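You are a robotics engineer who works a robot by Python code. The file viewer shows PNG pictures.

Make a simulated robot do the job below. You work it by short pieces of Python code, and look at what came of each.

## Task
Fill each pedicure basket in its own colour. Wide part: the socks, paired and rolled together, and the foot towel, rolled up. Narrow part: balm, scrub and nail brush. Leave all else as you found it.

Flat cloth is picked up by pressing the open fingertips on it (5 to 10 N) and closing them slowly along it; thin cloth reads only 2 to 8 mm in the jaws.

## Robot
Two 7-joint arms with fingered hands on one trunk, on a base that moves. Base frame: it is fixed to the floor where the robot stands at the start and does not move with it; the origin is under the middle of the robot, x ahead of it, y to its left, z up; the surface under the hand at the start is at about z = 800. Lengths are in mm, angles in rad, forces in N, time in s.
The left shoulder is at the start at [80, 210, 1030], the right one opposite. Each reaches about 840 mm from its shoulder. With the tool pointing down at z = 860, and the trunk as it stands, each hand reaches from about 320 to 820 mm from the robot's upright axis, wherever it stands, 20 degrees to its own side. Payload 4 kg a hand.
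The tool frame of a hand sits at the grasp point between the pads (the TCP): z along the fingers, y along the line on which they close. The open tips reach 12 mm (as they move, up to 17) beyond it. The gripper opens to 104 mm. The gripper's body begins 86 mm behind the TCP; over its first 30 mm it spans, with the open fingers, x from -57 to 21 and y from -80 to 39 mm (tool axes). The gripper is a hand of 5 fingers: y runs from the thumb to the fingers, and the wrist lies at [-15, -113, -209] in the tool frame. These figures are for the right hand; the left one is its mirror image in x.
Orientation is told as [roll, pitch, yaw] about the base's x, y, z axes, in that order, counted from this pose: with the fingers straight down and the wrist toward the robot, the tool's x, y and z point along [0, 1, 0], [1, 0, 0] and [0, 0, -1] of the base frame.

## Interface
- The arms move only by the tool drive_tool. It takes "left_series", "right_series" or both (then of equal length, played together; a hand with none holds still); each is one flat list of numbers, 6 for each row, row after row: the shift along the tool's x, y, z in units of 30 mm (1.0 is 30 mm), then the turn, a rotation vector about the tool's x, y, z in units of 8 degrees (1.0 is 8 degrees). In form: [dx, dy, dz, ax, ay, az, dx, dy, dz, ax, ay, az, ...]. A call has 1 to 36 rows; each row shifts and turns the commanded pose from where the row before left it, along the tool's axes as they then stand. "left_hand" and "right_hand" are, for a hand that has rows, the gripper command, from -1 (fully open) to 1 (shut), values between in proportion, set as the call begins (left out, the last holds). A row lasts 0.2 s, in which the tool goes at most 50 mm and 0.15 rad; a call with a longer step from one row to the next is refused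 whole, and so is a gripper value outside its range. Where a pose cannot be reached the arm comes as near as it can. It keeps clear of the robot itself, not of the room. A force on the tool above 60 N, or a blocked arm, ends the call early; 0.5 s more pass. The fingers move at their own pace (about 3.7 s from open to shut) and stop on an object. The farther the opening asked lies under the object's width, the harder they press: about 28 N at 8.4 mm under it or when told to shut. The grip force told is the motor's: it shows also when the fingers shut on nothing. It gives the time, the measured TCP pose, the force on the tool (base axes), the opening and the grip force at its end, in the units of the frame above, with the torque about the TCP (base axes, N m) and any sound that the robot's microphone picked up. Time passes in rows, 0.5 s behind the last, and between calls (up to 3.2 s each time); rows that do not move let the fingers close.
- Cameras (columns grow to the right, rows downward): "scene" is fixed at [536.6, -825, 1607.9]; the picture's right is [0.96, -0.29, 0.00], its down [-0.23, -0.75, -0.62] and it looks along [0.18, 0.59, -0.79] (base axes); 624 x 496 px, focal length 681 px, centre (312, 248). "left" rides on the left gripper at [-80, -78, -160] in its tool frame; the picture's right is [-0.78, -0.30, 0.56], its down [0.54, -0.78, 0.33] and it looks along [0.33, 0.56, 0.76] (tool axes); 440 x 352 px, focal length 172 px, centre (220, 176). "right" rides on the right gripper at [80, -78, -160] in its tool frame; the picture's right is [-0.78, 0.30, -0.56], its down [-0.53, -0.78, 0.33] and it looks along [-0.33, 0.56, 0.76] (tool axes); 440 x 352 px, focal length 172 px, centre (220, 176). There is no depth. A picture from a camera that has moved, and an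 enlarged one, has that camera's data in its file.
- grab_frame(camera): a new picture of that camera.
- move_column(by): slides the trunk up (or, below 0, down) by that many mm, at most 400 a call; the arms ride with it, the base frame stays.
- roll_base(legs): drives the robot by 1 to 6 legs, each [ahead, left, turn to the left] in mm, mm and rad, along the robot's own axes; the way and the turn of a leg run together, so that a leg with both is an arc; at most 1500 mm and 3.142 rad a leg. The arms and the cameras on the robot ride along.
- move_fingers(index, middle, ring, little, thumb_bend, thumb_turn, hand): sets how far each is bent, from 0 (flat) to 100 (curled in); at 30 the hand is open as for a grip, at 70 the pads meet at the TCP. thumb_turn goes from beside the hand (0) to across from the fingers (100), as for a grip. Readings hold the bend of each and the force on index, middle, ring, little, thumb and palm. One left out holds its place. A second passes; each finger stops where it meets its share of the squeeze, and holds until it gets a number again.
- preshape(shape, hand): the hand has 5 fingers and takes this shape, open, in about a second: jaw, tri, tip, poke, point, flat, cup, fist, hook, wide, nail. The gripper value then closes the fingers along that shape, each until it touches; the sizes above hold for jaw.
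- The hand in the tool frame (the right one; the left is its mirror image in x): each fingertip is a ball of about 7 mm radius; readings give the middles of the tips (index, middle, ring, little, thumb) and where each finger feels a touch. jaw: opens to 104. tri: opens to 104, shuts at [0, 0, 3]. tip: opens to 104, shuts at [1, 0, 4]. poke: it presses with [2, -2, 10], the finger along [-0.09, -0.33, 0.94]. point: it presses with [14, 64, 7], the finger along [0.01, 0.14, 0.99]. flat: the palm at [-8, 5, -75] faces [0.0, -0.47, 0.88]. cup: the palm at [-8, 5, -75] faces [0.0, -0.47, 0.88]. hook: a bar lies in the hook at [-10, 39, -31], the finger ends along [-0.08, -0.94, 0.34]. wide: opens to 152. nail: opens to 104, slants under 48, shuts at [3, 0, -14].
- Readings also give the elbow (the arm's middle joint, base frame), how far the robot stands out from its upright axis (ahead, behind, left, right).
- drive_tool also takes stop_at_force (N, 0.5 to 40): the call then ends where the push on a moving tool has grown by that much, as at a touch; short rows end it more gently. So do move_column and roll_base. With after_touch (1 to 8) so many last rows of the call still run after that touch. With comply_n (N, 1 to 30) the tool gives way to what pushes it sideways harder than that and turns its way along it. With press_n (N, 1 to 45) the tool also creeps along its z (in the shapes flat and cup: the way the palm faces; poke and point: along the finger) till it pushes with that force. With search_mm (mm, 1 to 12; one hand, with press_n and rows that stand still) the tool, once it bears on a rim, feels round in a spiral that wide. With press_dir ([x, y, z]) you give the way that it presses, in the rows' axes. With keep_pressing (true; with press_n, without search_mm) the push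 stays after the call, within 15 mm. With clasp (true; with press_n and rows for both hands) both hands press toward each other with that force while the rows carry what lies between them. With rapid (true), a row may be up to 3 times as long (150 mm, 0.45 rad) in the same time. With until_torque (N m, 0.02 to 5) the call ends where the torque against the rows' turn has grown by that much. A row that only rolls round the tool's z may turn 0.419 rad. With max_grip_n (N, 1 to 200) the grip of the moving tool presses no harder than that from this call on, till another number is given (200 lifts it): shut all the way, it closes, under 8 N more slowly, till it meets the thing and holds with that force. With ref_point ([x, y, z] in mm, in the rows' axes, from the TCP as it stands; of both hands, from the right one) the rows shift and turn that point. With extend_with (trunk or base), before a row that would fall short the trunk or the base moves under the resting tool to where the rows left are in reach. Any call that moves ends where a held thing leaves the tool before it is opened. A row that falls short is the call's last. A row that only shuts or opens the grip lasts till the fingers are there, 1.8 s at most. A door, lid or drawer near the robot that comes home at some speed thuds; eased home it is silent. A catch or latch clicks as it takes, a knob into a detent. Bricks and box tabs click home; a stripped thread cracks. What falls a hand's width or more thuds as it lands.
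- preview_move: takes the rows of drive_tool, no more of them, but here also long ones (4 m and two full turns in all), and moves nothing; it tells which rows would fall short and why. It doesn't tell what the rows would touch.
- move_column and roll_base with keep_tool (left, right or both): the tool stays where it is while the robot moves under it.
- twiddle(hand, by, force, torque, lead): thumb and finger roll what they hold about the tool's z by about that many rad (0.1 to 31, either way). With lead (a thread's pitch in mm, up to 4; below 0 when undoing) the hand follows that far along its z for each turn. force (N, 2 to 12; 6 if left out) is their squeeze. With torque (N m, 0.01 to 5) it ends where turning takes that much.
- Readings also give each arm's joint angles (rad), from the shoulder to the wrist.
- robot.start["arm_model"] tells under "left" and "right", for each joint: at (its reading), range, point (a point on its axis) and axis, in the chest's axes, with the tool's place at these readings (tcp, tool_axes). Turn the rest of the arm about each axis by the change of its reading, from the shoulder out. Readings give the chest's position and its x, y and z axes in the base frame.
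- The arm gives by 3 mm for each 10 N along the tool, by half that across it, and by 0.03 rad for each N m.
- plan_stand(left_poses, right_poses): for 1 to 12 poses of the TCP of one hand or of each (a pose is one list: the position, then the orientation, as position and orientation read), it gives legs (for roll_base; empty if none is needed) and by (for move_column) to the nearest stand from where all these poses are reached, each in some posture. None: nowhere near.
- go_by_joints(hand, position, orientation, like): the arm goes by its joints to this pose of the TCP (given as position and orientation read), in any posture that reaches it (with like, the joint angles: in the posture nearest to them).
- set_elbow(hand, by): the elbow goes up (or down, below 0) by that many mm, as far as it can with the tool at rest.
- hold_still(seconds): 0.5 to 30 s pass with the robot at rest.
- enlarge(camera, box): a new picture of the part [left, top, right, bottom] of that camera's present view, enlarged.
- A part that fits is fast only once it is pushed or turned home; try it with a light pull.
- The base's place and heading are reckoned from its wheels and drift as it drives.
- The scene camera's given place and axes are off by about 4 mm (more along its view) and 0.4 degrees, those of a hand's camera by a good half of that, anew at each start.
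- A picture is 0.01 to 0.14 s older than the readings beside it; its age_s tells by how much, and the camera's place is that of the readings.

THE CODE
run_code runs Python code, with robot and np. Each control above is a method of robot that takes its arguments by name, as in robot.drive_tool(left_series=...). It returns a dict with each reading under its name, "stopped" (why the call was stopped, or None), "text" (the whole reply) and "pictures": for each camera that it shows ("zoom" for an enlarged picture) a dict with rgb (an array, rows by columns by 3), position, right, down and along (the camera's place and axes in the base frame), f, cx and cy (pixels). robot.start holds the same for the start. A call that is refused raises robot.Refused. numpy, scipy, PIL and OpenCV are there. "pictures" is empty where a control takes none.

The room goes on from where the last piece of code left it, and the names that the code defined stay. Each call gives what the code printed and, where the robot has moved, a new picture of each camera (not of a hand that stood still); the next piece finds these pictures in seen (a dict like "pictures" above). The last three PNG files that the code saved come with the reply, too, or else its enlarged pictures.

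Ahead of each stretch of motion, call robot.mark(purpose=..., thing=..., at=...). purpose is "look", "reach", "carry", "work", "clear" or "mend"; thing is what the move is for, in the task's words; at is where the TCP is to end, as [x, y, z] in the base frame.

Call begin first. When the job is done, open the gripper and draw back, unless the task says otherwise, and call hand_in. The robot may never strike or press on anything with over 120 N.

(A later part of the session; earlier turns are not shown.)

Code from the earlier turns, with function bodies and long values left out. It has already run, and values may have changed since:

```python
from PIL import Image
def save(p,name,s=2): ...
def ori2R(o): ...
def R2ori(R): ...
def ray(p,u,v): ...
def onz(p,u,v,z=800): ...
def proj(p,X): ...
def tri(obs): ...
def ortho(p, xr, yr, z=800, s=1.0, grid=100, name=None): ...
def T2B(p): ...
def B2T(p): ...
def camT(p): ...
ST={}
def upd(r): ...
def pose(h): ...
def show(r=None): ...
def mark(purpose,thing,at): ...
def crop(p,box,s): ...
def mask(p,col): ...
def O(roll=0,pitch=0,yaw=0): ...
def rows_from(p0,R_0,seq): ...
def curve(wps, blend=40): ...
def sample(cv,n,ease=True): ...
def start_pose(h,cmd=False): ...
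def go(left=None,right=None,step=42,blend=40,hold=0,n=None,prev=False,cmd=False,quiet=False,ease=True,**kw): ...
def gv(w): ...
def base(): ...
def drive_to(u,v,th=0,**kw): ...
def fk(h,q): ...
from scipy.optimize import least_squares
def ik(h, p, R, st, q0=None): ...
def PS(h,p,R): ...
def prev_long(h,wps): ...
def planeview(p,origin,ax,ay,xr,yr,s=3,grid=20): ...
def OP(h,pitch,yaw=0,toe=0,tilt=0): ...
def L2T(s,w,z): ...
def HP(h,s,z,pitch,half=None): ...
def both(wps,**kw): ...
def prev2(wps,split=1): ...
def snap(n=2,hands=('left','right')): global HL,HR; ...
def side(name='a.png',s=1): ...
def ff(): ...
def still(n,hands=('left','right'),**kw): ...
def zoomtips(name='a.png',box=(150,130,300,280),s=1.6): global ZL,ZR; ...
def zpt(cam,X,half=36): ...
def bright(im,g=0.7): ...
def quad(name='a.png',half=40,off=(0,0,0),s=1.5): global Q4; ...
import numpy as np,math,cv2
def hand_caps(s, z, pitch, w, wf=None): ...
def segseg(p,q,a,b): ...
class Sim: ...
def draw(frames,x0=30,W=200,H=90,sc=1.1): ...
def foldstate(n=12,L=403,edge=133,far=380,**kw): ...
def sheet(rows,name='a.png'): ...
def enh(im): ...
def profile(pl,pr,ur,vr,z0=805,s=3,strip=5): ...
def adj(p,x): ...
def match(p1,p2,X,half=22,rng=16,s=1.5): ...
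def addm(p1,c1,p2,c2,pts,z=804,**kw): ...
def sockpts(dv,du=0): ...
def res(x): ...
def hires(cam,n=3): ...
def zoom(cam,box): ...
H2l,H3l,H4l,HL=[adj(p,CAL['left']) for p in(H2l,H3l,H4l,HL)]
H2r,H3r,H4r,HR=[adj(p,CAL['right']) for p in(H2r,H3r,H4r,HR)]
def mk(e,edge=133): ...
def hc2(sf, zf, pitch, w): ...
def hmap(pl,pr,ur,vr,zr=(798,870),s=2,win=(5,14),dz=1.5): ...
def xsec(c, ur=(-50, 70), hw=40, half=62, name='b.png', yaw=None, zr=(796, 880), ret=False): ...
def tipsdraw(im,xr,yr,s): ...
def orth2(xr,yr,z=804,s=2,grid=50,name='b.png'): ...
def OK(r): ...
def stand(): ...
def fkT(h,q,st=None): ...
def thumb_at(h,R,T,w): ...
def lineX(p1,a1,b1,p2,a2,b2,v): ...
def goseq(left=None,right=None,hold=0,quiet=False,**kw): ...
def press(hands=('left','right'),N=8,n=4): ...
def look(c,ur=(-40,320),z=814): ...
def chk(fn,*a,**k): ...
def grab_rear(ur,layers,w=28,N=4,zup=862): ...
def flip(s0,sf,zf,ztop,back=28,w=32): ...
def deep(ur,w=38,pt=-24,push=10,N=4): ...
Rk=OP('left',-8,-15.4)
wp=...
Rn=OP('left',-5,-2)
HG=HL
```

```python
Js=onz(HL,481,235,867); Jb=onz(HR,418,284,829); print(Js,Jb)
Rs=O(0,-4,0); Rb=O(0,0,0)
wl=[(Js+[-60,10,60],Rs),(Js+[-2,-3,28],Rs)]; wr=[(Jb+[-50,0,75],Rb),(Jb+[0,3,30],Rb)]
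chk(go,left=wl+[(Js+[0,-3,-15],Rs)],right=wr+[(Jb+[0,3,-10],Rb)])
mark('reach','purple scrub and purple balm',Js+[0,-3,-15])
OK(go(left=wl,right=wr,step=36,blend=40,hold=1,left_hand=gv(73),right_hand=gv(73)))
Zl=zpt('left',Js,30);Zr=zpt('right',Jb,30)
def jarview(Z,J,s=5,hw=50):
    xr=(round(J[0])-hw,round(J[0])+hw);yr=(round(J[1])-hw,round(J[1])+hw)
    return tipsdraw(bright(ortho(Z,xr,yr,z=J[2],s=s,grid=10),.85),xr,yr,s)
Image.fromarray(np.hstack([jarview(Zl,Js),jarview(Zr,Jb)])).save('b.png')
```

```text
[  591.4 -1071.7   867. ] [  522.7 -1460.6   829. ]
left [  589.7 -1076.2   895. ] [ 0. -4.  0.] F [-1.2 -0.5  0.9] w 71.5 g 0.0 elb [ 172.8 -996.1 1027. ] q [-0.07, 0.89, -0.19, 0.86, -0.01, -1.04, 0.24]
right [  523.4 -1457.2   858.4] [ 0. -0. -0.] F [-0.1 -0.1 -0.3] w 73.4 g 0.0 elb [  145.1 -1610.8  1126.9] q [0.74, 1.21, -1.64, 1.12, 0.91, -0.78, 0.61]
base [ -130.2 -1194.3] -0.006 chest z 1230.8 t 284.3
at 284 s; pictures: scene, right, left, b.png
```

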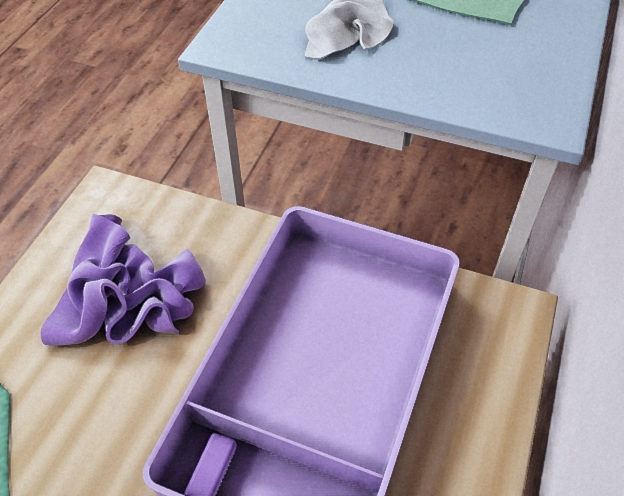

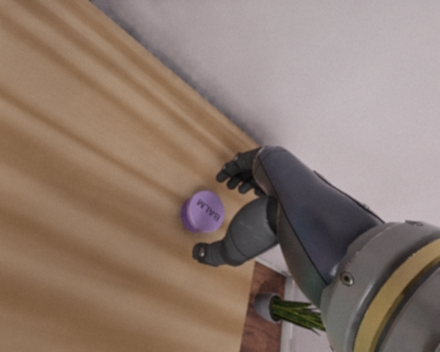

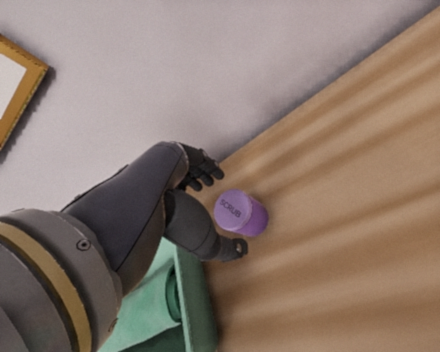

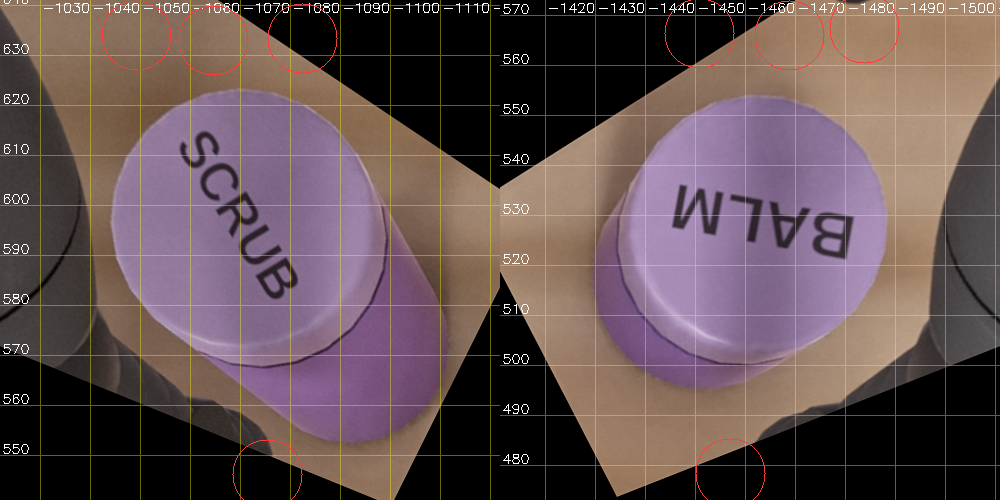

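```python
wl=[(np.array([596,-1073,880.]),Rs),(np.array([597,-1073,852.]),Rs)]; wr=[(np.array([527,-1459.5,845.]),Rb),(np.array([528,-1459.5,819.]),Rb)]
OK(go(left=wl,right=wr,step=20,blend=10,hold=1,quiet=True))
r=still(7,left_hand=gv(36),right_hand=gv(36),max_grip_n=14); ff()
zoomtips()
```

```text
left [  597.4 -1072.7   851.9] [ 0. -4.  0.] F [-0.6 -0.3  1. ] w 45.0 g 14.2 elb [ 173.4 -996.9 1027. ] q [-0.07, 0.89, -0.19, 0.72, -0.02, -0.9, 0.25]
right [  527.5 -1460.3   818.9] [ 0.  0. -0.] F [-0.9 -0.8  0.2] w 44.0 g 14.1 elb [  148.5 -1597.1  1108. ] q [0.7, 1.15, -1.65, 1.01, 0.9, -0.71, 0.56]
base [ -130.2 -1194.3] -0.006 chest z 1230.8 t 287.9
left ff [7.6, 5.1, 0.4, 0.0, 12.4, 0.0] tips [[627.7, -1077.6, 849.7], [629.9, -1061.6, 850.3], [623.5, -1045.1, 853.5], [566.3, -1073.0, 847.1]]
right ff [8.0, 5.0, 0.1, 0.1, 12.9, 0.1] tips [[557.9, -1454.1, 814.5], [557.0, -1471.0, 814.6], [549.3, -1487.2, 818.7], [496.8, -1460.7, 816.6]]
at 288 s; pictures: scene, right, left, a.png
```

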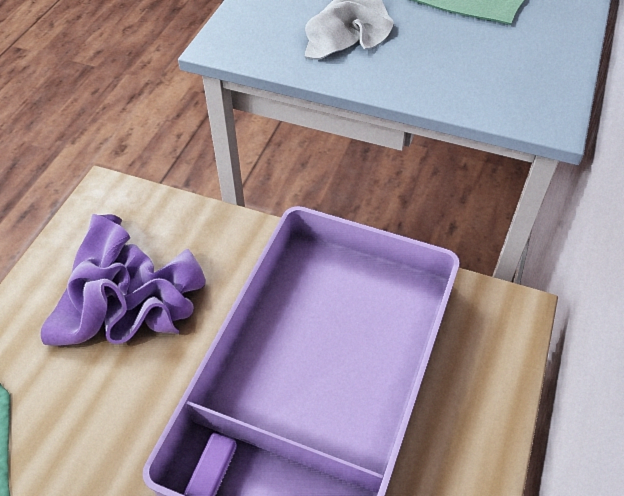

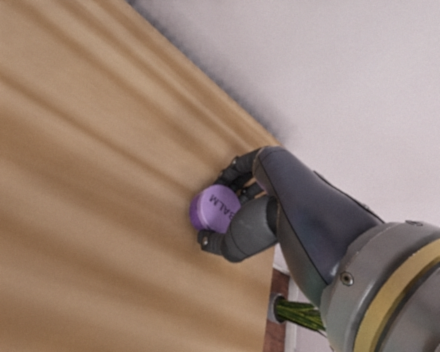

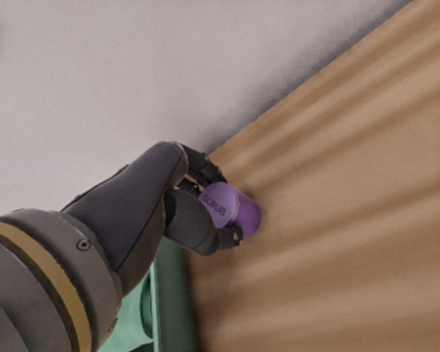

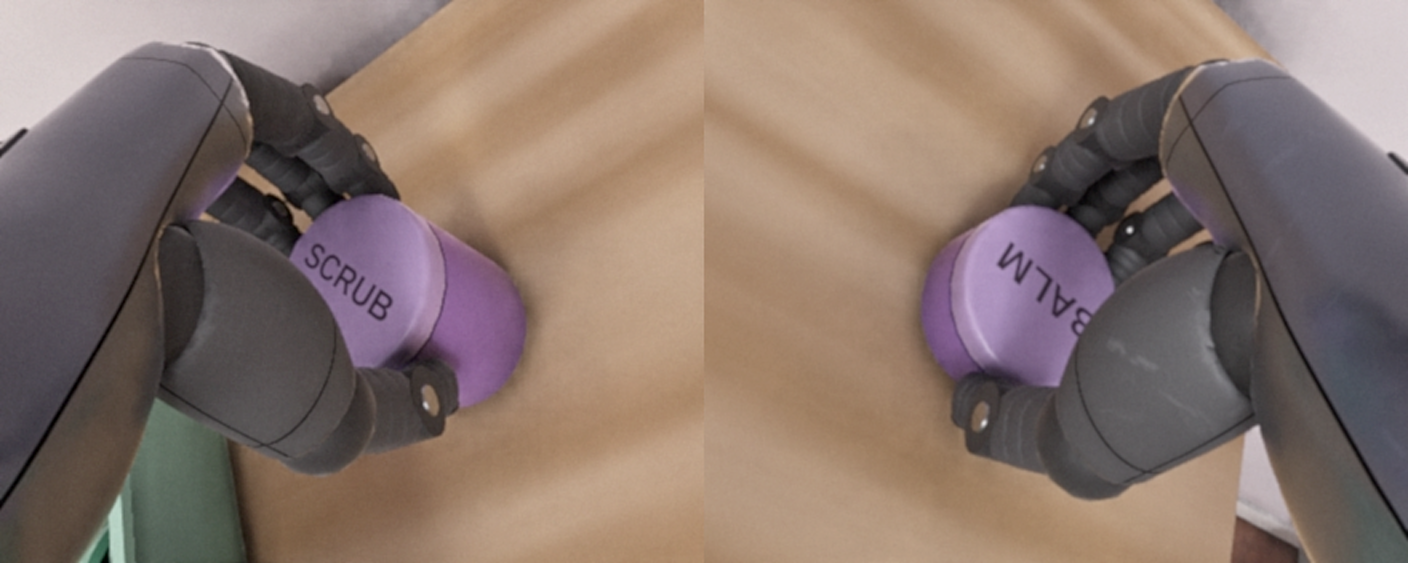

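```python
wl=[(np.array([597,-1073,935.]),Rs),(np.array([470,-990,960.]),Rs)]; wr=[(np.array([528,-1460,890.]),Rb),(np.array([500,-1360,930.]),Rb)]
chk(go,left=wl,right=wr)
mark('carry','purple scrub and purple balm',(470,-215,960))
OK(go(left=wl,right=wr,step=40,blend=40,quiet=True))
OK(drive_to(-134,-420,0))
Rb=O(0,0,-1.5)
wr=[(np.array([512,-410,922.]),Rb),(np.array([517,-392,895.]),Rb)]
chk(go,right=wr)
mark('carry','purple balm',(517,-392,823))
OK(go(right=wr,step=40,blend=25,hold=1))
snap(3); orth2((320,620),(-490,-320),z=864,s=3,grid=20); side(s=0.6)
```

```text
left [ 461.5 -234.9  959.6] [-0. -4.  1.] F [-1.  -0.9 -1.6] w 44.6 g 14.3 elb [  96.8 -210.5  972. ] q [0.13, 0.61, -0.14, 1.59, 0.07, -1.47, 0.04]
right [ 494.9 -603.8  930.2] [-0. -0.  0.] F [ 0.3 -1.3  0.3] w 42.4 g 14.4 elb [ 173.4 -839.7 1156. ] q [0.62, 1.32, -1.59, 1.37, 0.83, -1.06, 0.9]
base [-133.4 -447. ] 0.011 chest z 1229.6 t 295.2
left [ 461.6 -234.5  959.4] [-0. -4.  1.] F [-0.8  0.  -2.8] w 44.6 g 13.9 elb [  96.8 -210.5  972. ] q [0.13, 0.61, -0.14, 1.59, 0.07, -1.47, 0.04]
right [ 516.9 -392.8  895.2] [-0. -0. -1.] F [-0.3  0.9  0.5] w 42.4 g 14.2 elb [ 236.6 -655.2 1148. ] q [-0.06, 1.3, -1.54, 0.85, 0.74, -1.09, 1.15]
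base [-133.4 -446.9] 0.011 chest z 1229.3 t 297.8
at 298 s; pictures: scene, right, left, b.png, a.png
```

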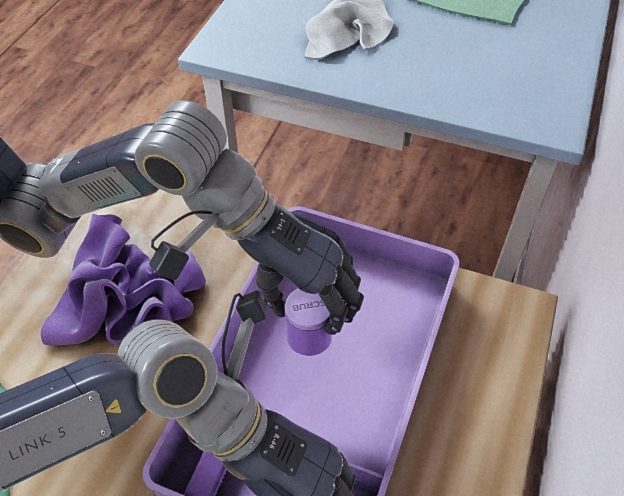

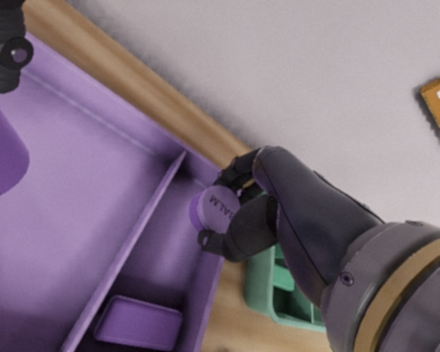

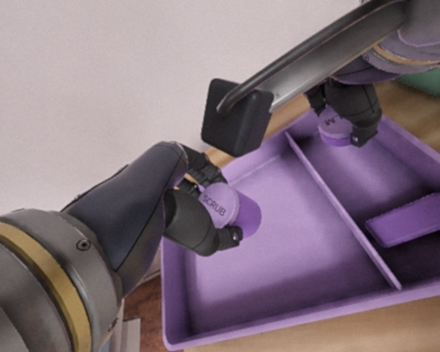

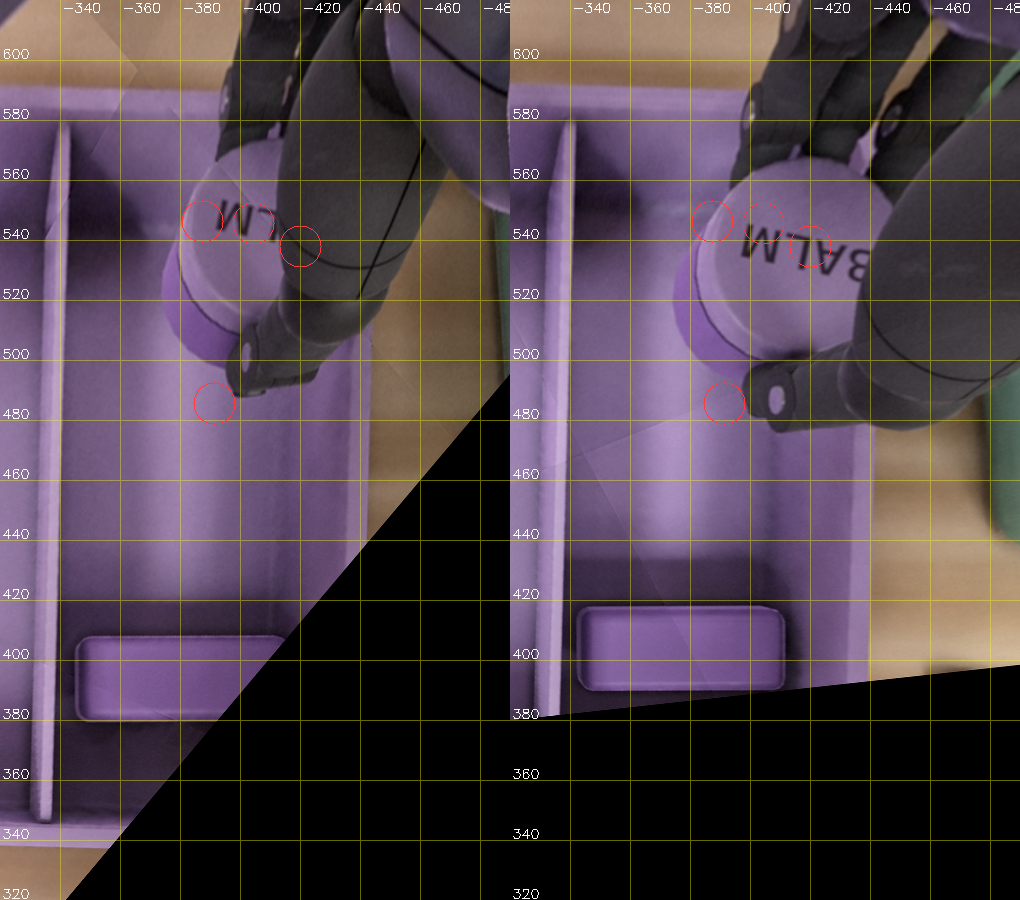

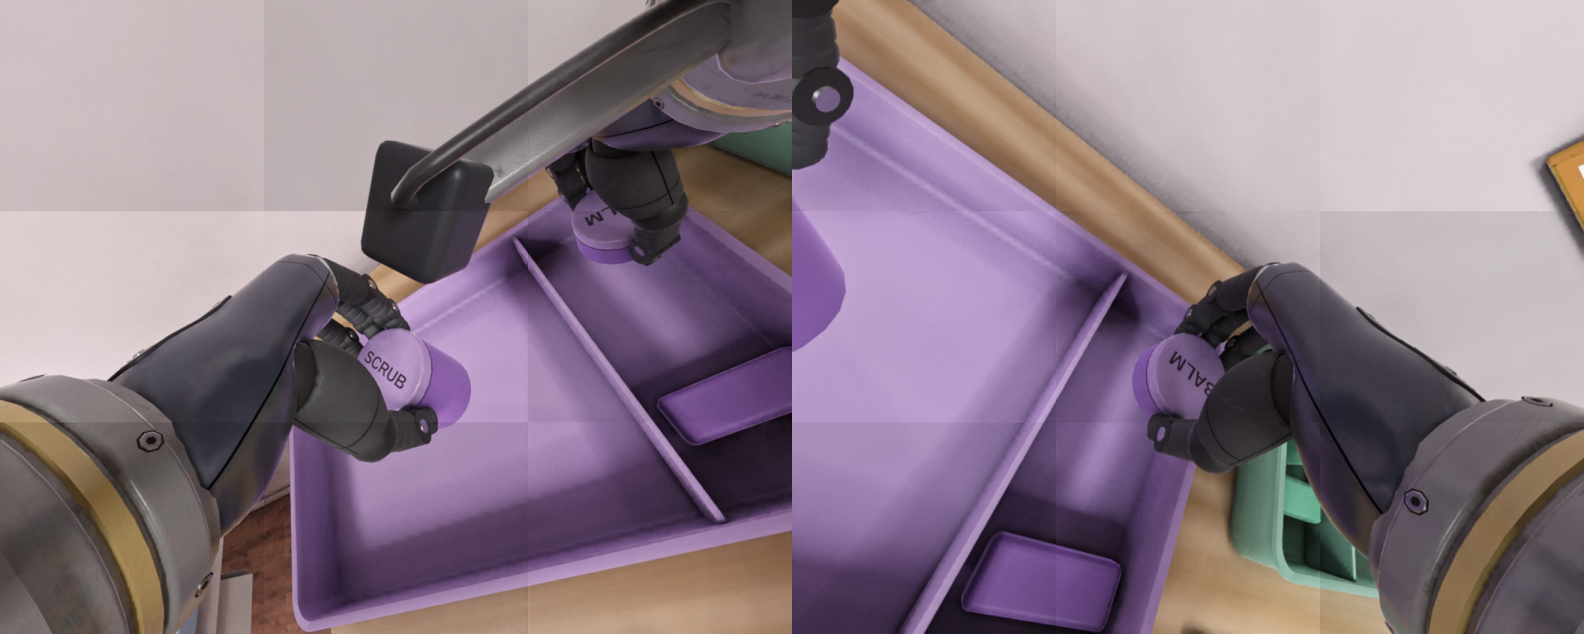

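```python
wr=[(np.array([521,-377.,884.]),Rb),(np.array([521,-376.5,832.]),Rb)]
chk(go,right=wr,step=16,blend=8)
OK(go(right=wr,step=16,blend=8,hold=1))
r=go(right=[(np.array([521,-376.5,817.]),Rb)],n=4,ease=False,stop_at_force=5); ff()
```

```text
left [ 461.6 -234.5  959.4] [-0. -4.  1.] F [-0.8 -0.6 -2.4] w 44.6 g 13.8 elb [  96.8 -210.5  972. ] q [0.13, 0.61, -0.14, 1.59, 0.07, -1.47, 0.04]
right [ 521.3 -377.   831.8] [-0. -0. -1.] F [-0.3  0.6 -0.1] w 42.4 g 13.9 elb [ 224.7 -619.2 1119. ] q [-0.19, 1.2, -1.52, 0.61, 0.7, -0.94, 1.15]
base [-133.4 -446.9] 0.011 chest z 1229.3 t 299.4
STOPPED stopped in row 4 (right hand): the force on the tool changed by as much as was asked; the commanded pose now lies on the row's line, as far along as the tool got
left [ 461.6 -234.5  959.4] [-0. -4.  1.] F [-0.7 -1.1 -1.6] w 44.6 g 13.9 elb [  96.8 -210.5  972. ] q [0.13, 0.61, -0.14, 1.59, 0.07, -1.47, 0.04]
right [ 520.9 -375.8  822.9] [ 0.  0. -1.] F [0.4 2.3 2.1] w 42.6 g 14.0 elb [ 222.5 -614.6 1115. ] q [-0.21, 1.18, -1.51, 0.58, 0.7, -0.91, 1.14]
base [-133.4 -446.9] 0.011 chest z 1229.7 t 300.8
left ff [7.3, 5.5, 0.4, 0.0, 13.2, 0.0] tips [[491.8, -239.1, 957.3], [492.8, -223.6, 957.4], [487.4, -206.6, 960.8], [430.4, -235.1, 954.5]]
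right ff [7.6, 5.4, 0.1, 0.0, 13.2, 0.1] tips [[550.1, -370.5, 818.3], [549.6, -387.4, 818.6], [542.0, -403.3, 822.7], [489.5, -374.6, 819.9]]
at 301 s; pictures: scene, right
```

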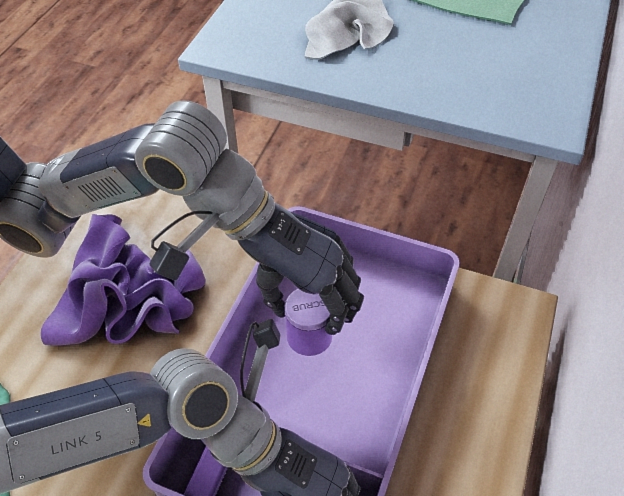

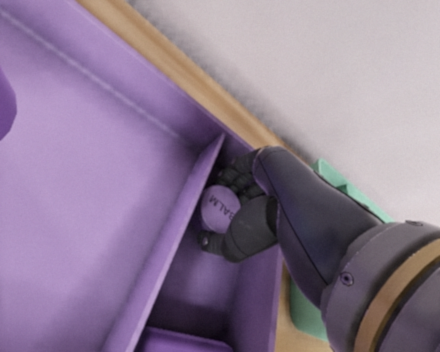

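```python
mark('clear','purple balm',(340,-700,950))
OK(go(right=[(np.array([521,-376,823.8]),Rb)],n=1,hold=2,right_hand=gv(55),quiet=True))
wr=[(np.array([521,-378,895.]),Rb),(np.array([490,-470,935.]),Rb),(np.array([340,-700,950.]),O(0,0,0))]
chk(go,right=wr,step=40,blend=25)
OK(go(right=wr,step=40,blend=25,quiet=True))
Rs=O(0,-4,-1)
wp=[(np.array([456,-380,950.]),Rs),(np.array([455.5,-391,930.]),Rs)]
mark('carry','purple scrub',(455.5,-391,856))
OK(go(left=wp,step=40,blend=20,hold=1))
snap(3); orth2((340,620),(-470,-310),z=864,s=3,grid=20); side(s=0.6)
```

```text
left [ 455.8 -390.6  930.1] [ 0. -4. -1.] F [-0.9 -1.3 -2.7] w 44.8 g 14.2 elb [  99.5 -255.9  973. ] q [-0.17, 0.61, -0.27, 1.48, -0.12, -1.41, 0.4]
right [ 339.8 -701.1  948.9] [ 0. -0. -0.] F [-0.3 -0.1  2.5] w 54.7 g 0.2 elb [  18.6 -936.6 1152. ] q [1.26, 1.3, -1.69, 2.0, 0.79, -1.12, 0.87]
base [-133.4 -446.9] 0.011 chest z 1229.5 t 308.2
at 308 s; pictures: scene, right, left, b.png, a.png
```

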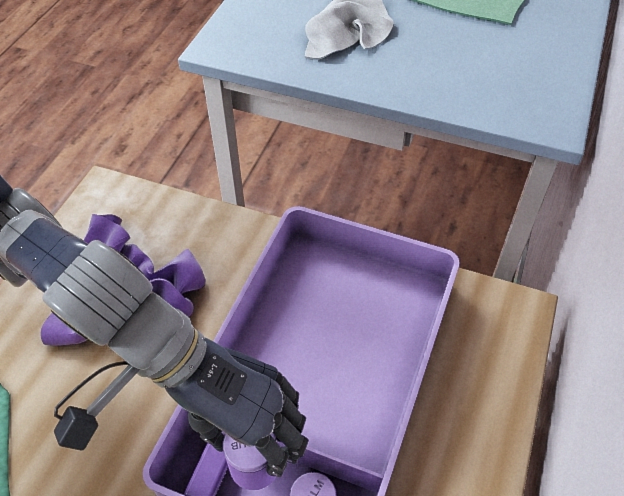

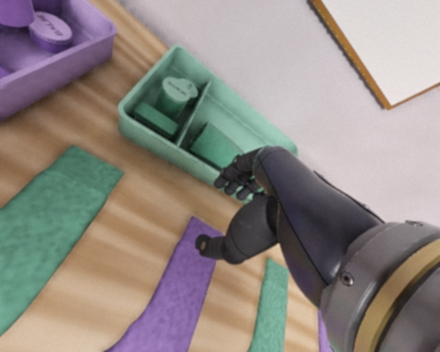

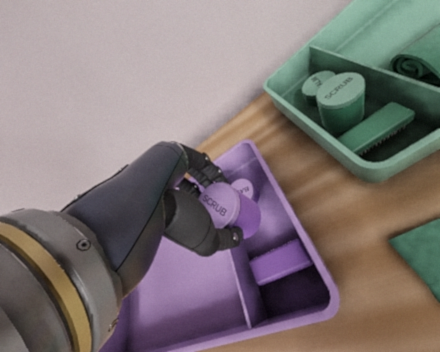

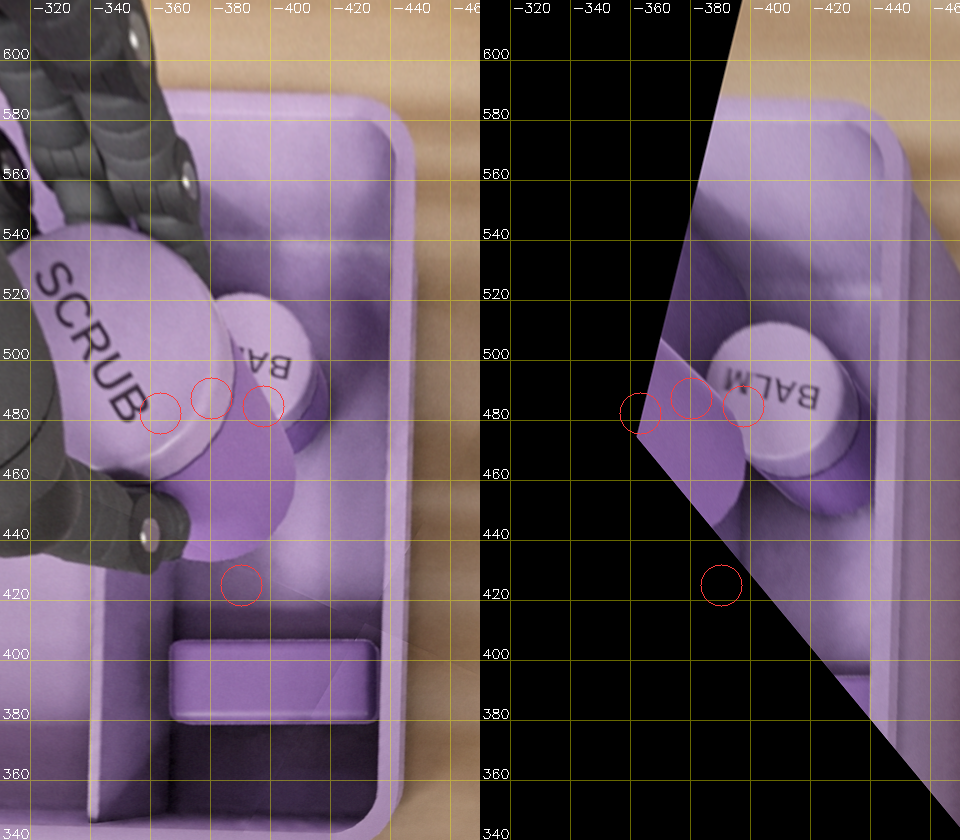

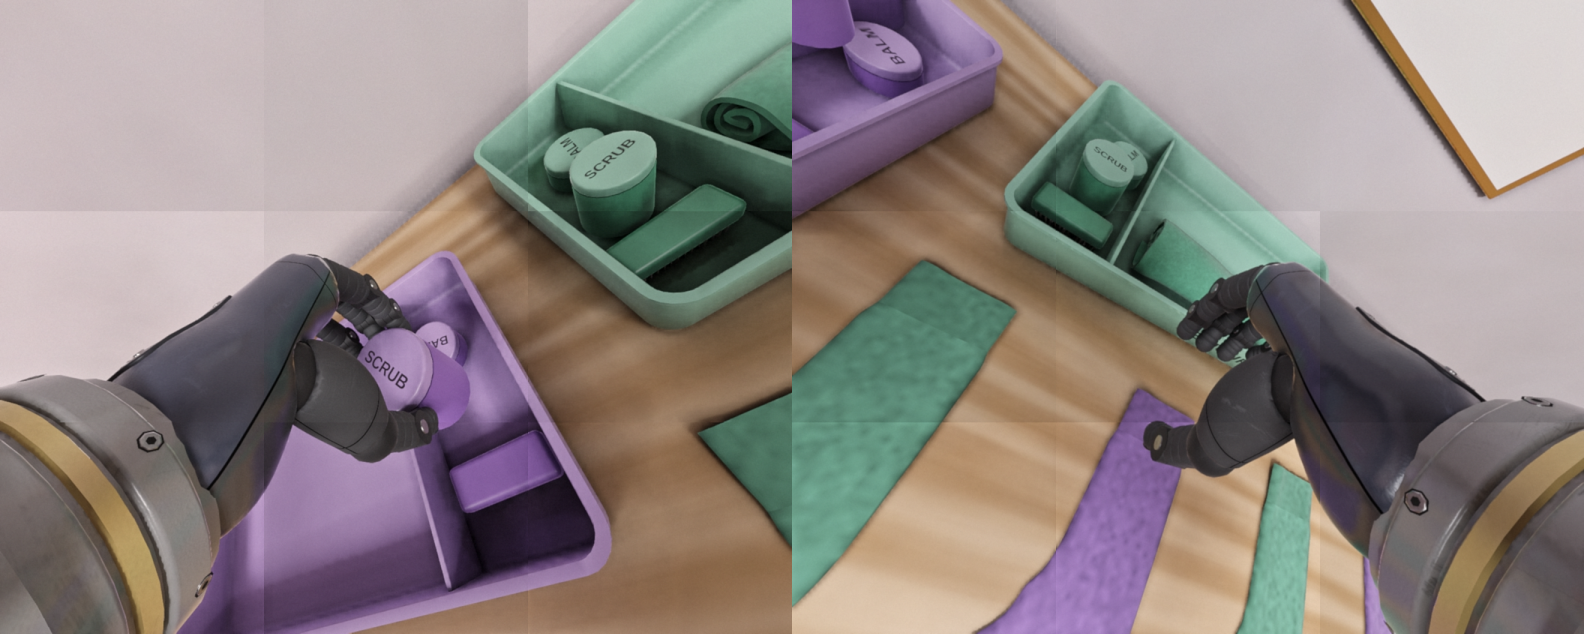

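```python
OK(go(left=[(np.array([455.5,-394,865.]),Rs)],step=20,hold=1,quiet=True))
r=go(left=[(np.array([455.5,-394,850.]),Rs)],n=4,ease=False,stop_at_force=5); ff()
```

```text
STOPPED stopped in row 4 (left hand): the force on the tool changed by as much as was asked; the commanded pose now lies on the row's line, as far along as the tool got
left [ 456.  -394.7  855.8] [-0. -4. -1.] F [-0.7 -1.2  1.7] w 45.1 g 13.8 elb [  70.3 -250.3  957. ] q [-0.17, 0.5, -0.28, 1.36, -0.16, -1.18, 0.44]
right [ 339.7 -701.1  948.9] [ 0. -0. -0.] F [-0.9 -0.   2.5] w 54.7 g 0.1 elb [  18.6 -936.6 1152. ] q [1.26, 1.3, -1.69, 2.0, 0.79, -1.12, 0.87]
base [-133.4 -446.9] 0.011 chest z 1229.4 t 311.3
left ff [7.7, 5.4, 0.4, 0.1, 12.8, 0.1] tips [[485.8, -401.3, 853.8], [487.6, -384.9, 854.0], [480.7, -368.6, 857.6], [424.9, -395.1, 850.6]]
right ff [0.1, 0.0, 0.0, 0.0, 0.1, 0.0] tips [[373.3, -695.1, 944.8], [375.1, -711.6, 944.9], [373.7, -728.4, 948.5], [303.2, -701.1, 945.9]]
at 311 s; pictures: scene, left
```

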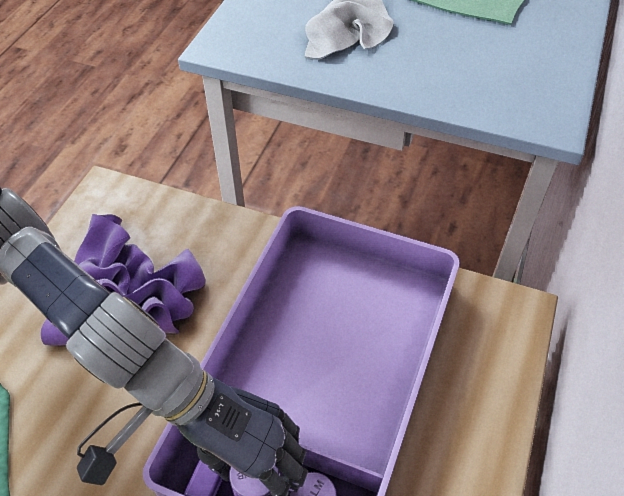

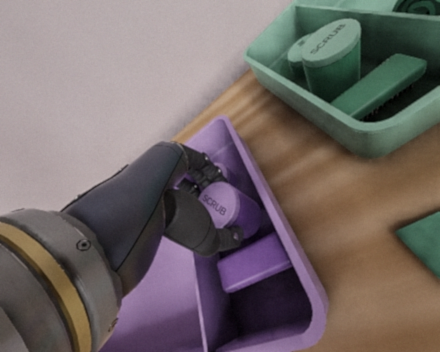

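```python
def trace(h,poses,st,q=None,pr=True):
    q=np.array(ST[h+'_joint angles']) if q is None else q
    for p,R in poses:
        q,e,el=ik(h,p,R,st,q)
        if pr: print(h,np.round(p),np.round(np.degrees(R2ori(R))),'e',round(e,1),q.round(2),'elb',el.round())
    return q
for st in [(-300,-640,0,1230),(-310,-600,-0.15,1230)]:
    print(st)
    trace('left',[((200,-650,930),OP('left',-3,-25)),((70,-815,880),OP('left',-3,-55)),((70,-815,815),OP('left',-3,-55)),((70,-680,965),OP('left',-3,-55)),((75,-410,820),OP('left',-3,-55)),((110,-460,835),OP('left',24,-55)),((110,-460,825),OP('left',-24,-50)),((170,-540,840),OP('left',24,-30)),((170,-540,828),OP('left',-24,-25)),((270,-570,845),OP('left',24,0)),((250,-570,830),OP('left',-24,0)),((350,-570,850),OP('left',24,0))],st)
    trace('right',[((340,-982,880),OP('right',-3,0)),((340,-982,815),OP('right',-3,0)),((340,-800,965),OP('right',-3,0)),((357,-565,820),OP('right',-3,0)),((250,-700,900),OP('right',0,20)),((112,-740,880),OP('right',0,45))],st)
```

```text
(-300, -640, 0, 1230)
left [ 200 -650  930] [  0.  -3. -25.] e 0.0 [-0.2  0.5 -0.3  1.7  0.1 -1.5  0.1] elb [-105. -444.  953.]
left [  70 -815  880] [  0.  -3. -55.] e 0.0 [-0.5  0.4 -0.5  1.6  0.2 -1.3  0.1] elb [-120. -468.  950.]
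left [  70 -815  815] [  0.  -3. -55.] e 0.0 [-0.5  0.3 -0.6  1.5  0.1 -1.1  0.1] elb [-141. -456.  941.]
left [  70 -680  965] [  0.  -3. -55.] e 0.0 [-0.2  0.3 -0.4  2.   0.3 -1.7 -0.2] elb [-137. -437.  941.]
left [  75 -410  820] [  0.  -3. -55.] e 0.0 [ 0.4  0.   0.1  1.8  0.7 -1.7 -1.3] elb [-236. -437.  930.]
left [ 110 -460  835] [  0.  24. -55.] e 0.0 [ 0.1  0.3 -0.1  1.7  0.2 -1.8 -0.8] elb [-158. -421.  936.]
left [ 110 -460  825] [ -0. -24. -50.] e 0.0 [ 0.4 -0.1  0.1  1.7  1.1 -1.4 -1.4] elb [-264. -448.  933.]
left [ 170 -540  840] [  0.  24. -30.] e 0.0 [-0.1  0.5 -0.2  1.5  0.1 -1.7 -0.2] elb [-103. -437.  954.]
left [ 170 -540  828] [ -0. -24. -25.] e 0.0 [-0.  -0.2 -0.   1.8  0.5 -0.7 -0.6] elb [-295. -425.  938.]
left [ 270 -570  845] [ 0. 24.  0.] e 0.0 [-0.2  0.8 -0.1  1.   0.  -1.6  0.3] elb [ -27. -467. 1004.]
left [ 250 -570  830] [  0. -24.   0.] e 0.0 [-0.3  0.1 -0.2  1.6 -0.6 -0.7  0.7] elb [-209. -428.  929.]
left [ 350 -570  850] [ 0. 24.  0.] e 0.0 [-0.2  1.1  0.1  0.4 -0.1 -1.3  0.2] elb [  35. -495. 1088.]
right [ 340 -982  880] [ 0. -3.  0.] e 0.0 [ 0.9  1.2 -1.6  1.1  1.  -0.7  0.4] elb [  -69. -1087.  1130.]
right [ 340 -982  815] [ 0. -3.  0.] e 0.0 [ 0.9  1.1 -1.6  1.   1.  -0.6  0.3] elb [  -66. -1070.  1100.]
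right [ 340 -800  965] [ 0. -3.  0.] e 0.0 [ 0.6  1.4 -1.5  1.4  0.8 -1.1  0.9] elb [    6. -1033.  1166.]
right [ 357 -565  820] [ 0. -3.  0.] e 0.0 [-0.2  1.2 -1.6  0.6  0.7 -0.8  1.2] elb [  53. -804. 1116.]
right [ 250 -700  900] [ 0.  0. 20.] e 0.0 [ 0.6  1.3 -1.8  1.6  0.8 -0.9  0.9] elb [   18. -1018.  1167.]
right [ 112 -740  880] [ 0.  0. 45.] e 0.0 [ 0.9  1.4 -2.1  2.   0.8 -0.6  0.7] elb [  -51. -1094.  1203.]
(-310, -600, -0.15, 1230)
left [ 200 -650  930] [  0.  -3. -25.] e 0.0 [-0.2  0.4 -0.3  1.7  0.  -1.5  0.2] elb [ -92. -431.  951.]
left [  70 -815  880] [  0.  -3. -55.] e 0.0 [-0.4  0.4 -0.5  1.6  0.1 -1.3  0.2] elb [-102. -458.  952.]
left [  70 -815  815] [  0.  -3. -55.] e 0.0 [-0.4  0.4 -0.5  1.4  0.1 -1.1  0.1] elb [-121. -444.  943.]
left [  70 -680  965] [  0.  -3. -55.] e 0.0 [-0.2  0.3 -0.4  2.1  0.3 -1.7 -0.1] elb [-122. -423.  941.]
left [  75 -410  820] [  0.  -3. -55.] e 0.0 [ 0.3 -0.1  0.2  1.9  0.7 -1.6 -1.3] elb [-248. -416.  933.]
left [ 110 -460  835] [  0.  24. -55.] e 0.0 [ 0.1  0.2 -0.   1.8  0.2 -1.8 -0.8] elb [-155. -406.  933.]
left [ 110 -460  825] [ -0. -24. -50.] e 0.0 [ 0.4 -0.2  0.2  1.8  1.1 -1.3 -1.4] elb [-276. -425.  940.]
left [ 170 -540  840] [  0.  24. -30.] e 0.0 [-0.1  0.4 -0.1  1.5  0.1 -1.7 -0.2] elb [ -96. -423.  949.]
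left [ 170 -540  828] [ -0. -24. -25.] e 0.0 [-0.  -0.2 -0.   1.8  0.4 -0.6 -0.4] elb [-289. -385.  943.]
left [ 270 -570  845] [ 0. 24.  0.] e 0.0 [-0.2  0.7 -0.   1.1 -0.1 -1.6  0.3] elb [ -22. -459.  995.]
left [ 250 -570  830] [  0. -24.   0.] e 0.0 [-0.2  0.1 -0.1  1.6 -0.7 -0.8  0.8] elb [-195. -402.  929.]
left [ 350 -570  850] [ 0. 24.  0.] e 0.0 [-0.2  1.1  0.1  0.5 -0.2 -1.4  0.2] elb [  38. -484. 1067.]
right [ 340 -982  880] [ 0. -3.  0.] e 0.0 [ 0.7  1.2 -1.5  0.8  1.2 -0.7  0.1] elb [  -82. -1032.  1125.]
right [ 340 -982  815] [ 0. -3.  0.] e 0.0 [ 0.6  1.1 -1.5  0.7  1.2 -0.6 -0. ] elb [  -76. -1010.  1097.]
right [ 340 -800  965] [ 0. -3.  0.] e 0.0 [ 0.4  1.3 -1.4  1.1  0.9 -1.   0.7] elb [ -29. -992. 1160.]
right [ 357 -565  820] [ 0. -3.  0.] e 0.0 [-0.4  1.2 -1.5  0.3  0.8 -0.7  1. ] elb [   9. -760. 1119.]
right [ 250 -700  900] [ 0.  0. 20.] e 0.0 [ 0.4  1.3 -1.7  1.4  0.9 -0.9  0.7] elb [ -31. -991. 1155.]
right [ 112 -740  880] [ 0.  0. 45.] e 0.0 [ 0.8  1.4 -2.   1.8  1.1 -0.6  0.3] elb [ -113. -1073.  1181.]
at 311 s; pictures: none, as the robot has not moved
```

```python
mark('clear','purple scrub',(430,-400,950))
OK(go(left=[(np.array([456,-394.5,856.8]),Rs)],n=1,hold=2,left_hand=gv(58),quiet=True))
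OK(go(left=[(np.array([456,-394.5,905.]),Rs),(np.array([425,-400,955.]),OP('left',-3,-10))],step=34,blend=25,quiet=True))
snap(2,('left',)); HG=HL; Image.fromarray(HG['rgb']).save('c.png')
mark('reach','green socks',(70,-815,815))
OK(drive_to(-300,-645,0))
snap(3); side(s=0.6)
orth2((-30,450),(-1060,-330),z=804,s=1.2,grid=50)
```

```text
left [ 257.9 -594.4  954.6] [ -0.  -3. -10.] F [-0.1 -0.9  0.5] w 58.2 g 0.2 elb [ -70.7 -444.2  970. ] q [-0.16, 0.59, -0.26, 1.61, -0.01, -1.51, 0.24]
right [ 170.  -894.8  948.9] [ 0. -0. -0.] F [-0.9  2.2  1.6] w 54.7 g 0.1 elb [ -152.  -1127.6  1152. ] q [1.26, 1.3, -1.69, 2.0, 0.79, -1.12, 0.87]
base [-301.7 -637.4] 0.0 chest z 1229.5 t 316.4
at 316 s; pictures: scene, right, left, c.png, a.png, b.png
```

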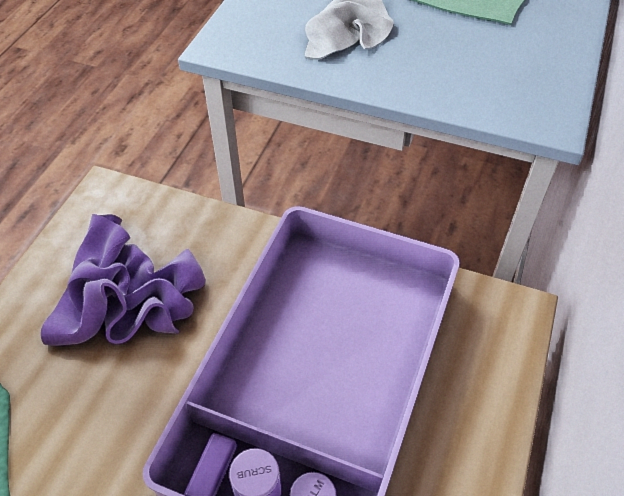

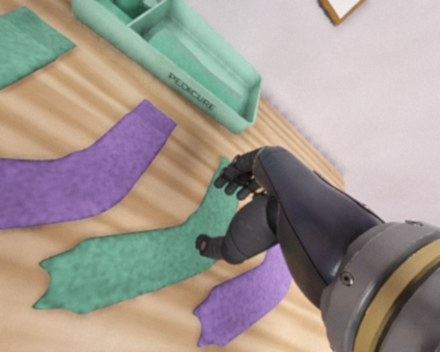

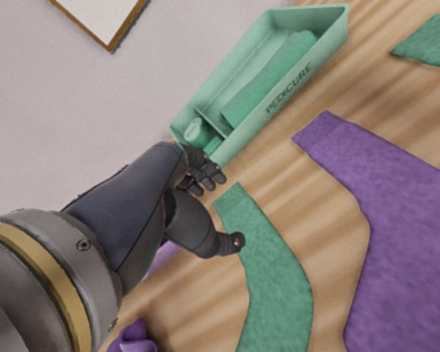

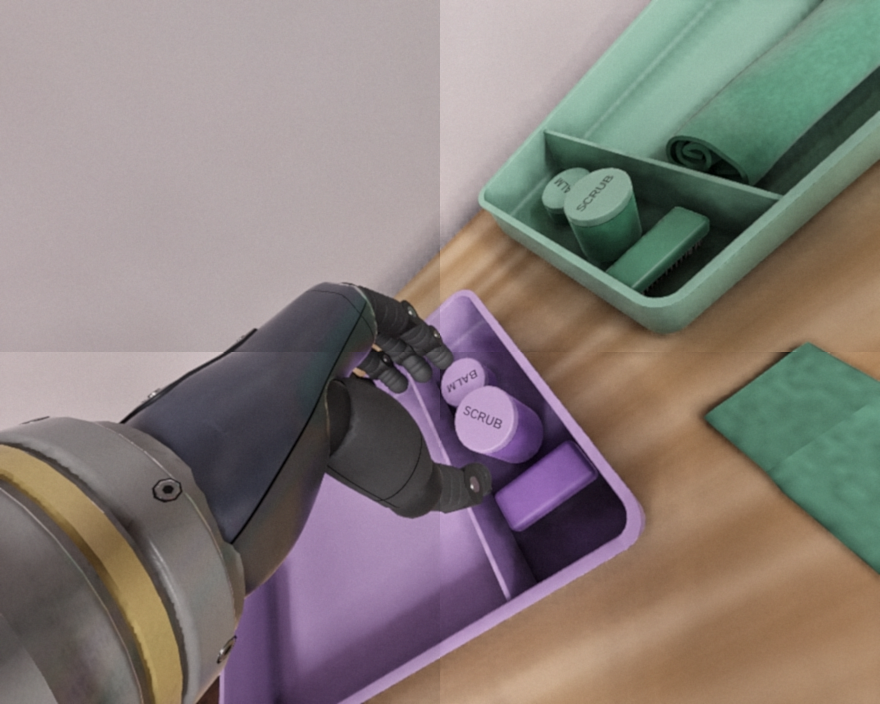

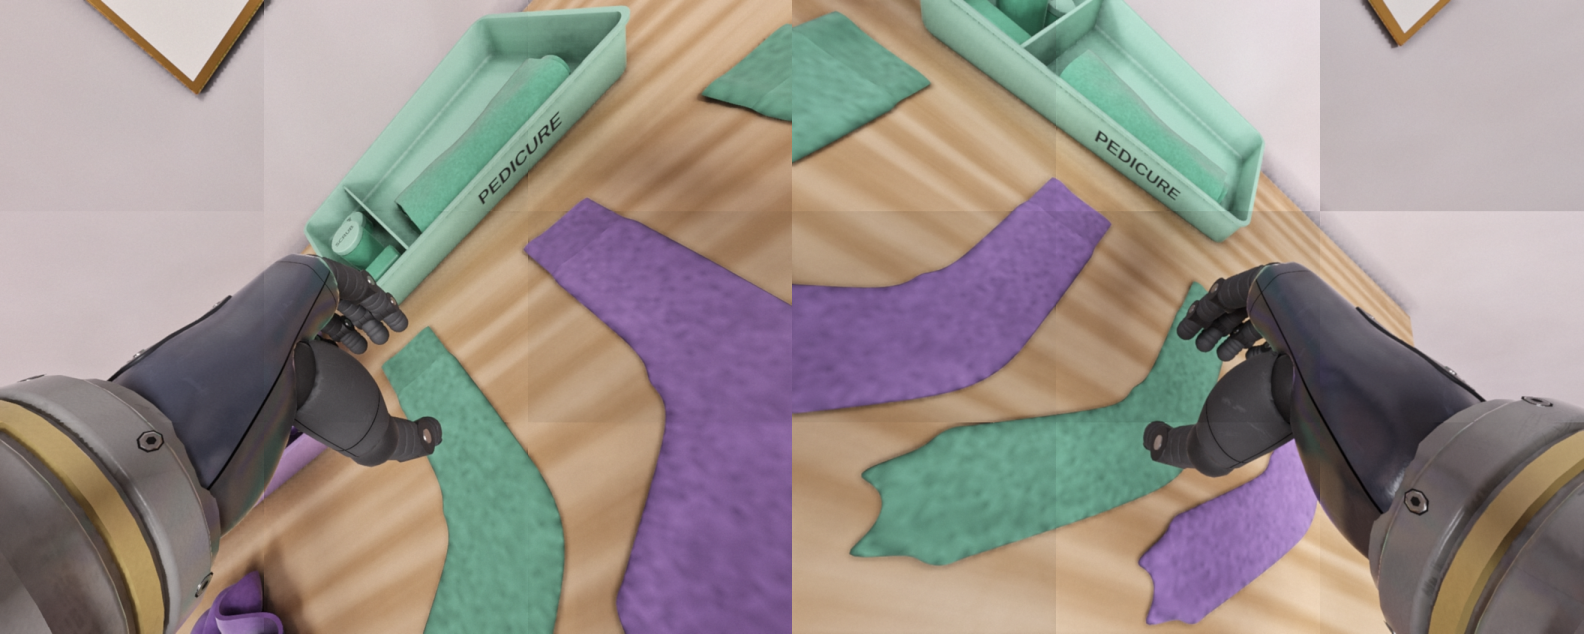

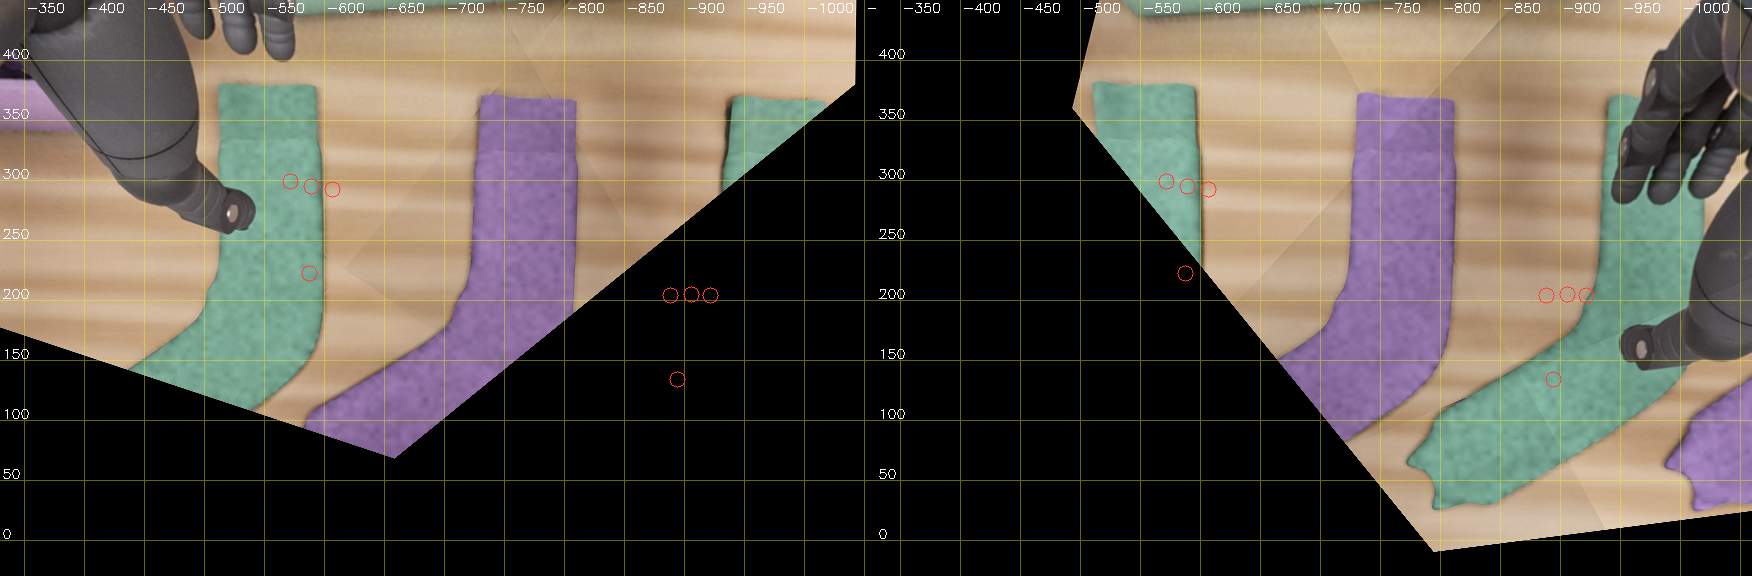

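```python
def cmask(p,ur,vr,col,z=804,s=1):
    im=ortho(p,ur,vr,z=z,s=s,grid=0); hsv=cv2.cvtColor(cv2.GaussianBlur(im,(0,0),0.8),cv2.COLOR_RGB2HSV).astype(int)
    H_,S_,V_=hsv[...,0],hsv[...,1],hsv[...,2]
    m=((H_>50)&(H_<95)&(S_>45)) if col=='green' else ((H_>120)&(H_<158)&(S_>50))
    wood=(H_<25)&(S_>35)&(V_>70)
    return m&(V_>45),wood
def outline(p,ur,vr,col,seed,z=804,s=1):
    m,wood=cmask(p,ur,vr,col,z,s)
    m=cv2.morphologyEx(m.astype(np.uint8),cv2.MORPH_OPEN,np.ones((3,3)))
    n,lab=cv2.connectedComponents(m); l=lab[int((ur[1]-seed[0])*s),int((vr[1]-seed[1])*s)]
    if l==0: return np.zeros((0,2))
    c=max(cv2.findContours((lab==l).astype(np.uint8),cv2.RETR_EXTERNAL,cv2.CHAIN_APPROX_NONE)[0],key=len)[:,0]
    near=cv2.dilate(wood.astype(np.uint8),np.ones((9,9)))[c[:,1],c[:,0]]>0
    c=c[near]; return np.c_[ur[1]-c[:,1]/s,vr[1]-c[:,0]/s]
UR,VR=(-30,425),(-1260,-300)
G1=outline(HL,UR,VR,'green',(330,-555)); G2=np.vstack([outline(HR,UR,VR,'green',(90,-850)),outline(HL,UR,VR,'green',(355,-960))])
P1o=np.vstack([outline(HR,UR,VR,'purple',(300,-770)),outline(HL,UR,VR,'purple',(300,-770))])
from scipy.spatial import cKDTree
def xf(P,x): 
    c,s=np.cos(x[2]),np.sin(x[2]); return P@np.array([[c,s],[-s,c]])+x[:2]
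def ixf(P,x):
    c,s=np.cos(x[2]),np.sin(x[2]); return (P-x[:2])@np.array([[c,-s],[s,c]])
def reg(T,P,x0,cap=8):
    t=cKDTree(T); f=lambda x: np.minimum(t.query(ixf(P,x))[0],cap)
    x=np.array(x0,float)
    for cp in (40,15,cap):
        s=least_squares(lambda x: np.minimum(t.query(ixf(P,x))[0],cp),x,x_scale=[1,1,.005],diff_step=None,loss='soft_l1'); x=s.x
    return x,np.median(f(x))
org=np.array([200,-760.]); T=P1o-org
x2,e=reg(T,G2,[200,-970,0]); print(x2,np.degrees(x2[2]),e)
TS=np.vstack([T,ixf(G2,x2)])
x1,e=reg(TS,G1,[208,-555,0.03]); print(x1,np.degrees(x1[2]),e)
im=np.full((455*2,960*2,3),255,np.uint8)
def dots(im,P,c,ur=UR,vr=VR,s=2):
    for u,v in P: cv2.circle(im,(int((vr[1]-v)*s),int((ur[1]-u)*s)),1,c,-1)
for x in range(0,425,50): cv2.line(im,(0,(425-x)*2),(1920,(425-x)*2),(220,220,220));cv2.putText(im,str(x),(0,(425-x)*2),0,.5,(0,0,0))
for y in range(-1250,-300,50): cv2.line(im,((-300-y)*2,0),((-300-y)*2,910),(220,220,220));cv2.putText(im,str(y),((-300-y)*2,12),0,.5,(0,0,0))
dots(im,xf(TS,x1),(255,160,160));dots(im,xf(TS,x2),(255,160,160));dots(im,G1,(0,150,0));dots(im,G2,(0,150,0));dots(im,P1o,(120,0,200))
Image.fromarray(im).save('a.png')
```

```text
[ 197.1 -967.6   -0. ] -0.16106410248930425 0.9464635553280465
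[ 208.9 -550.2    0. ] 2.477535253714872 0.4252298115494389
at 316 s; pictures: a.png
```

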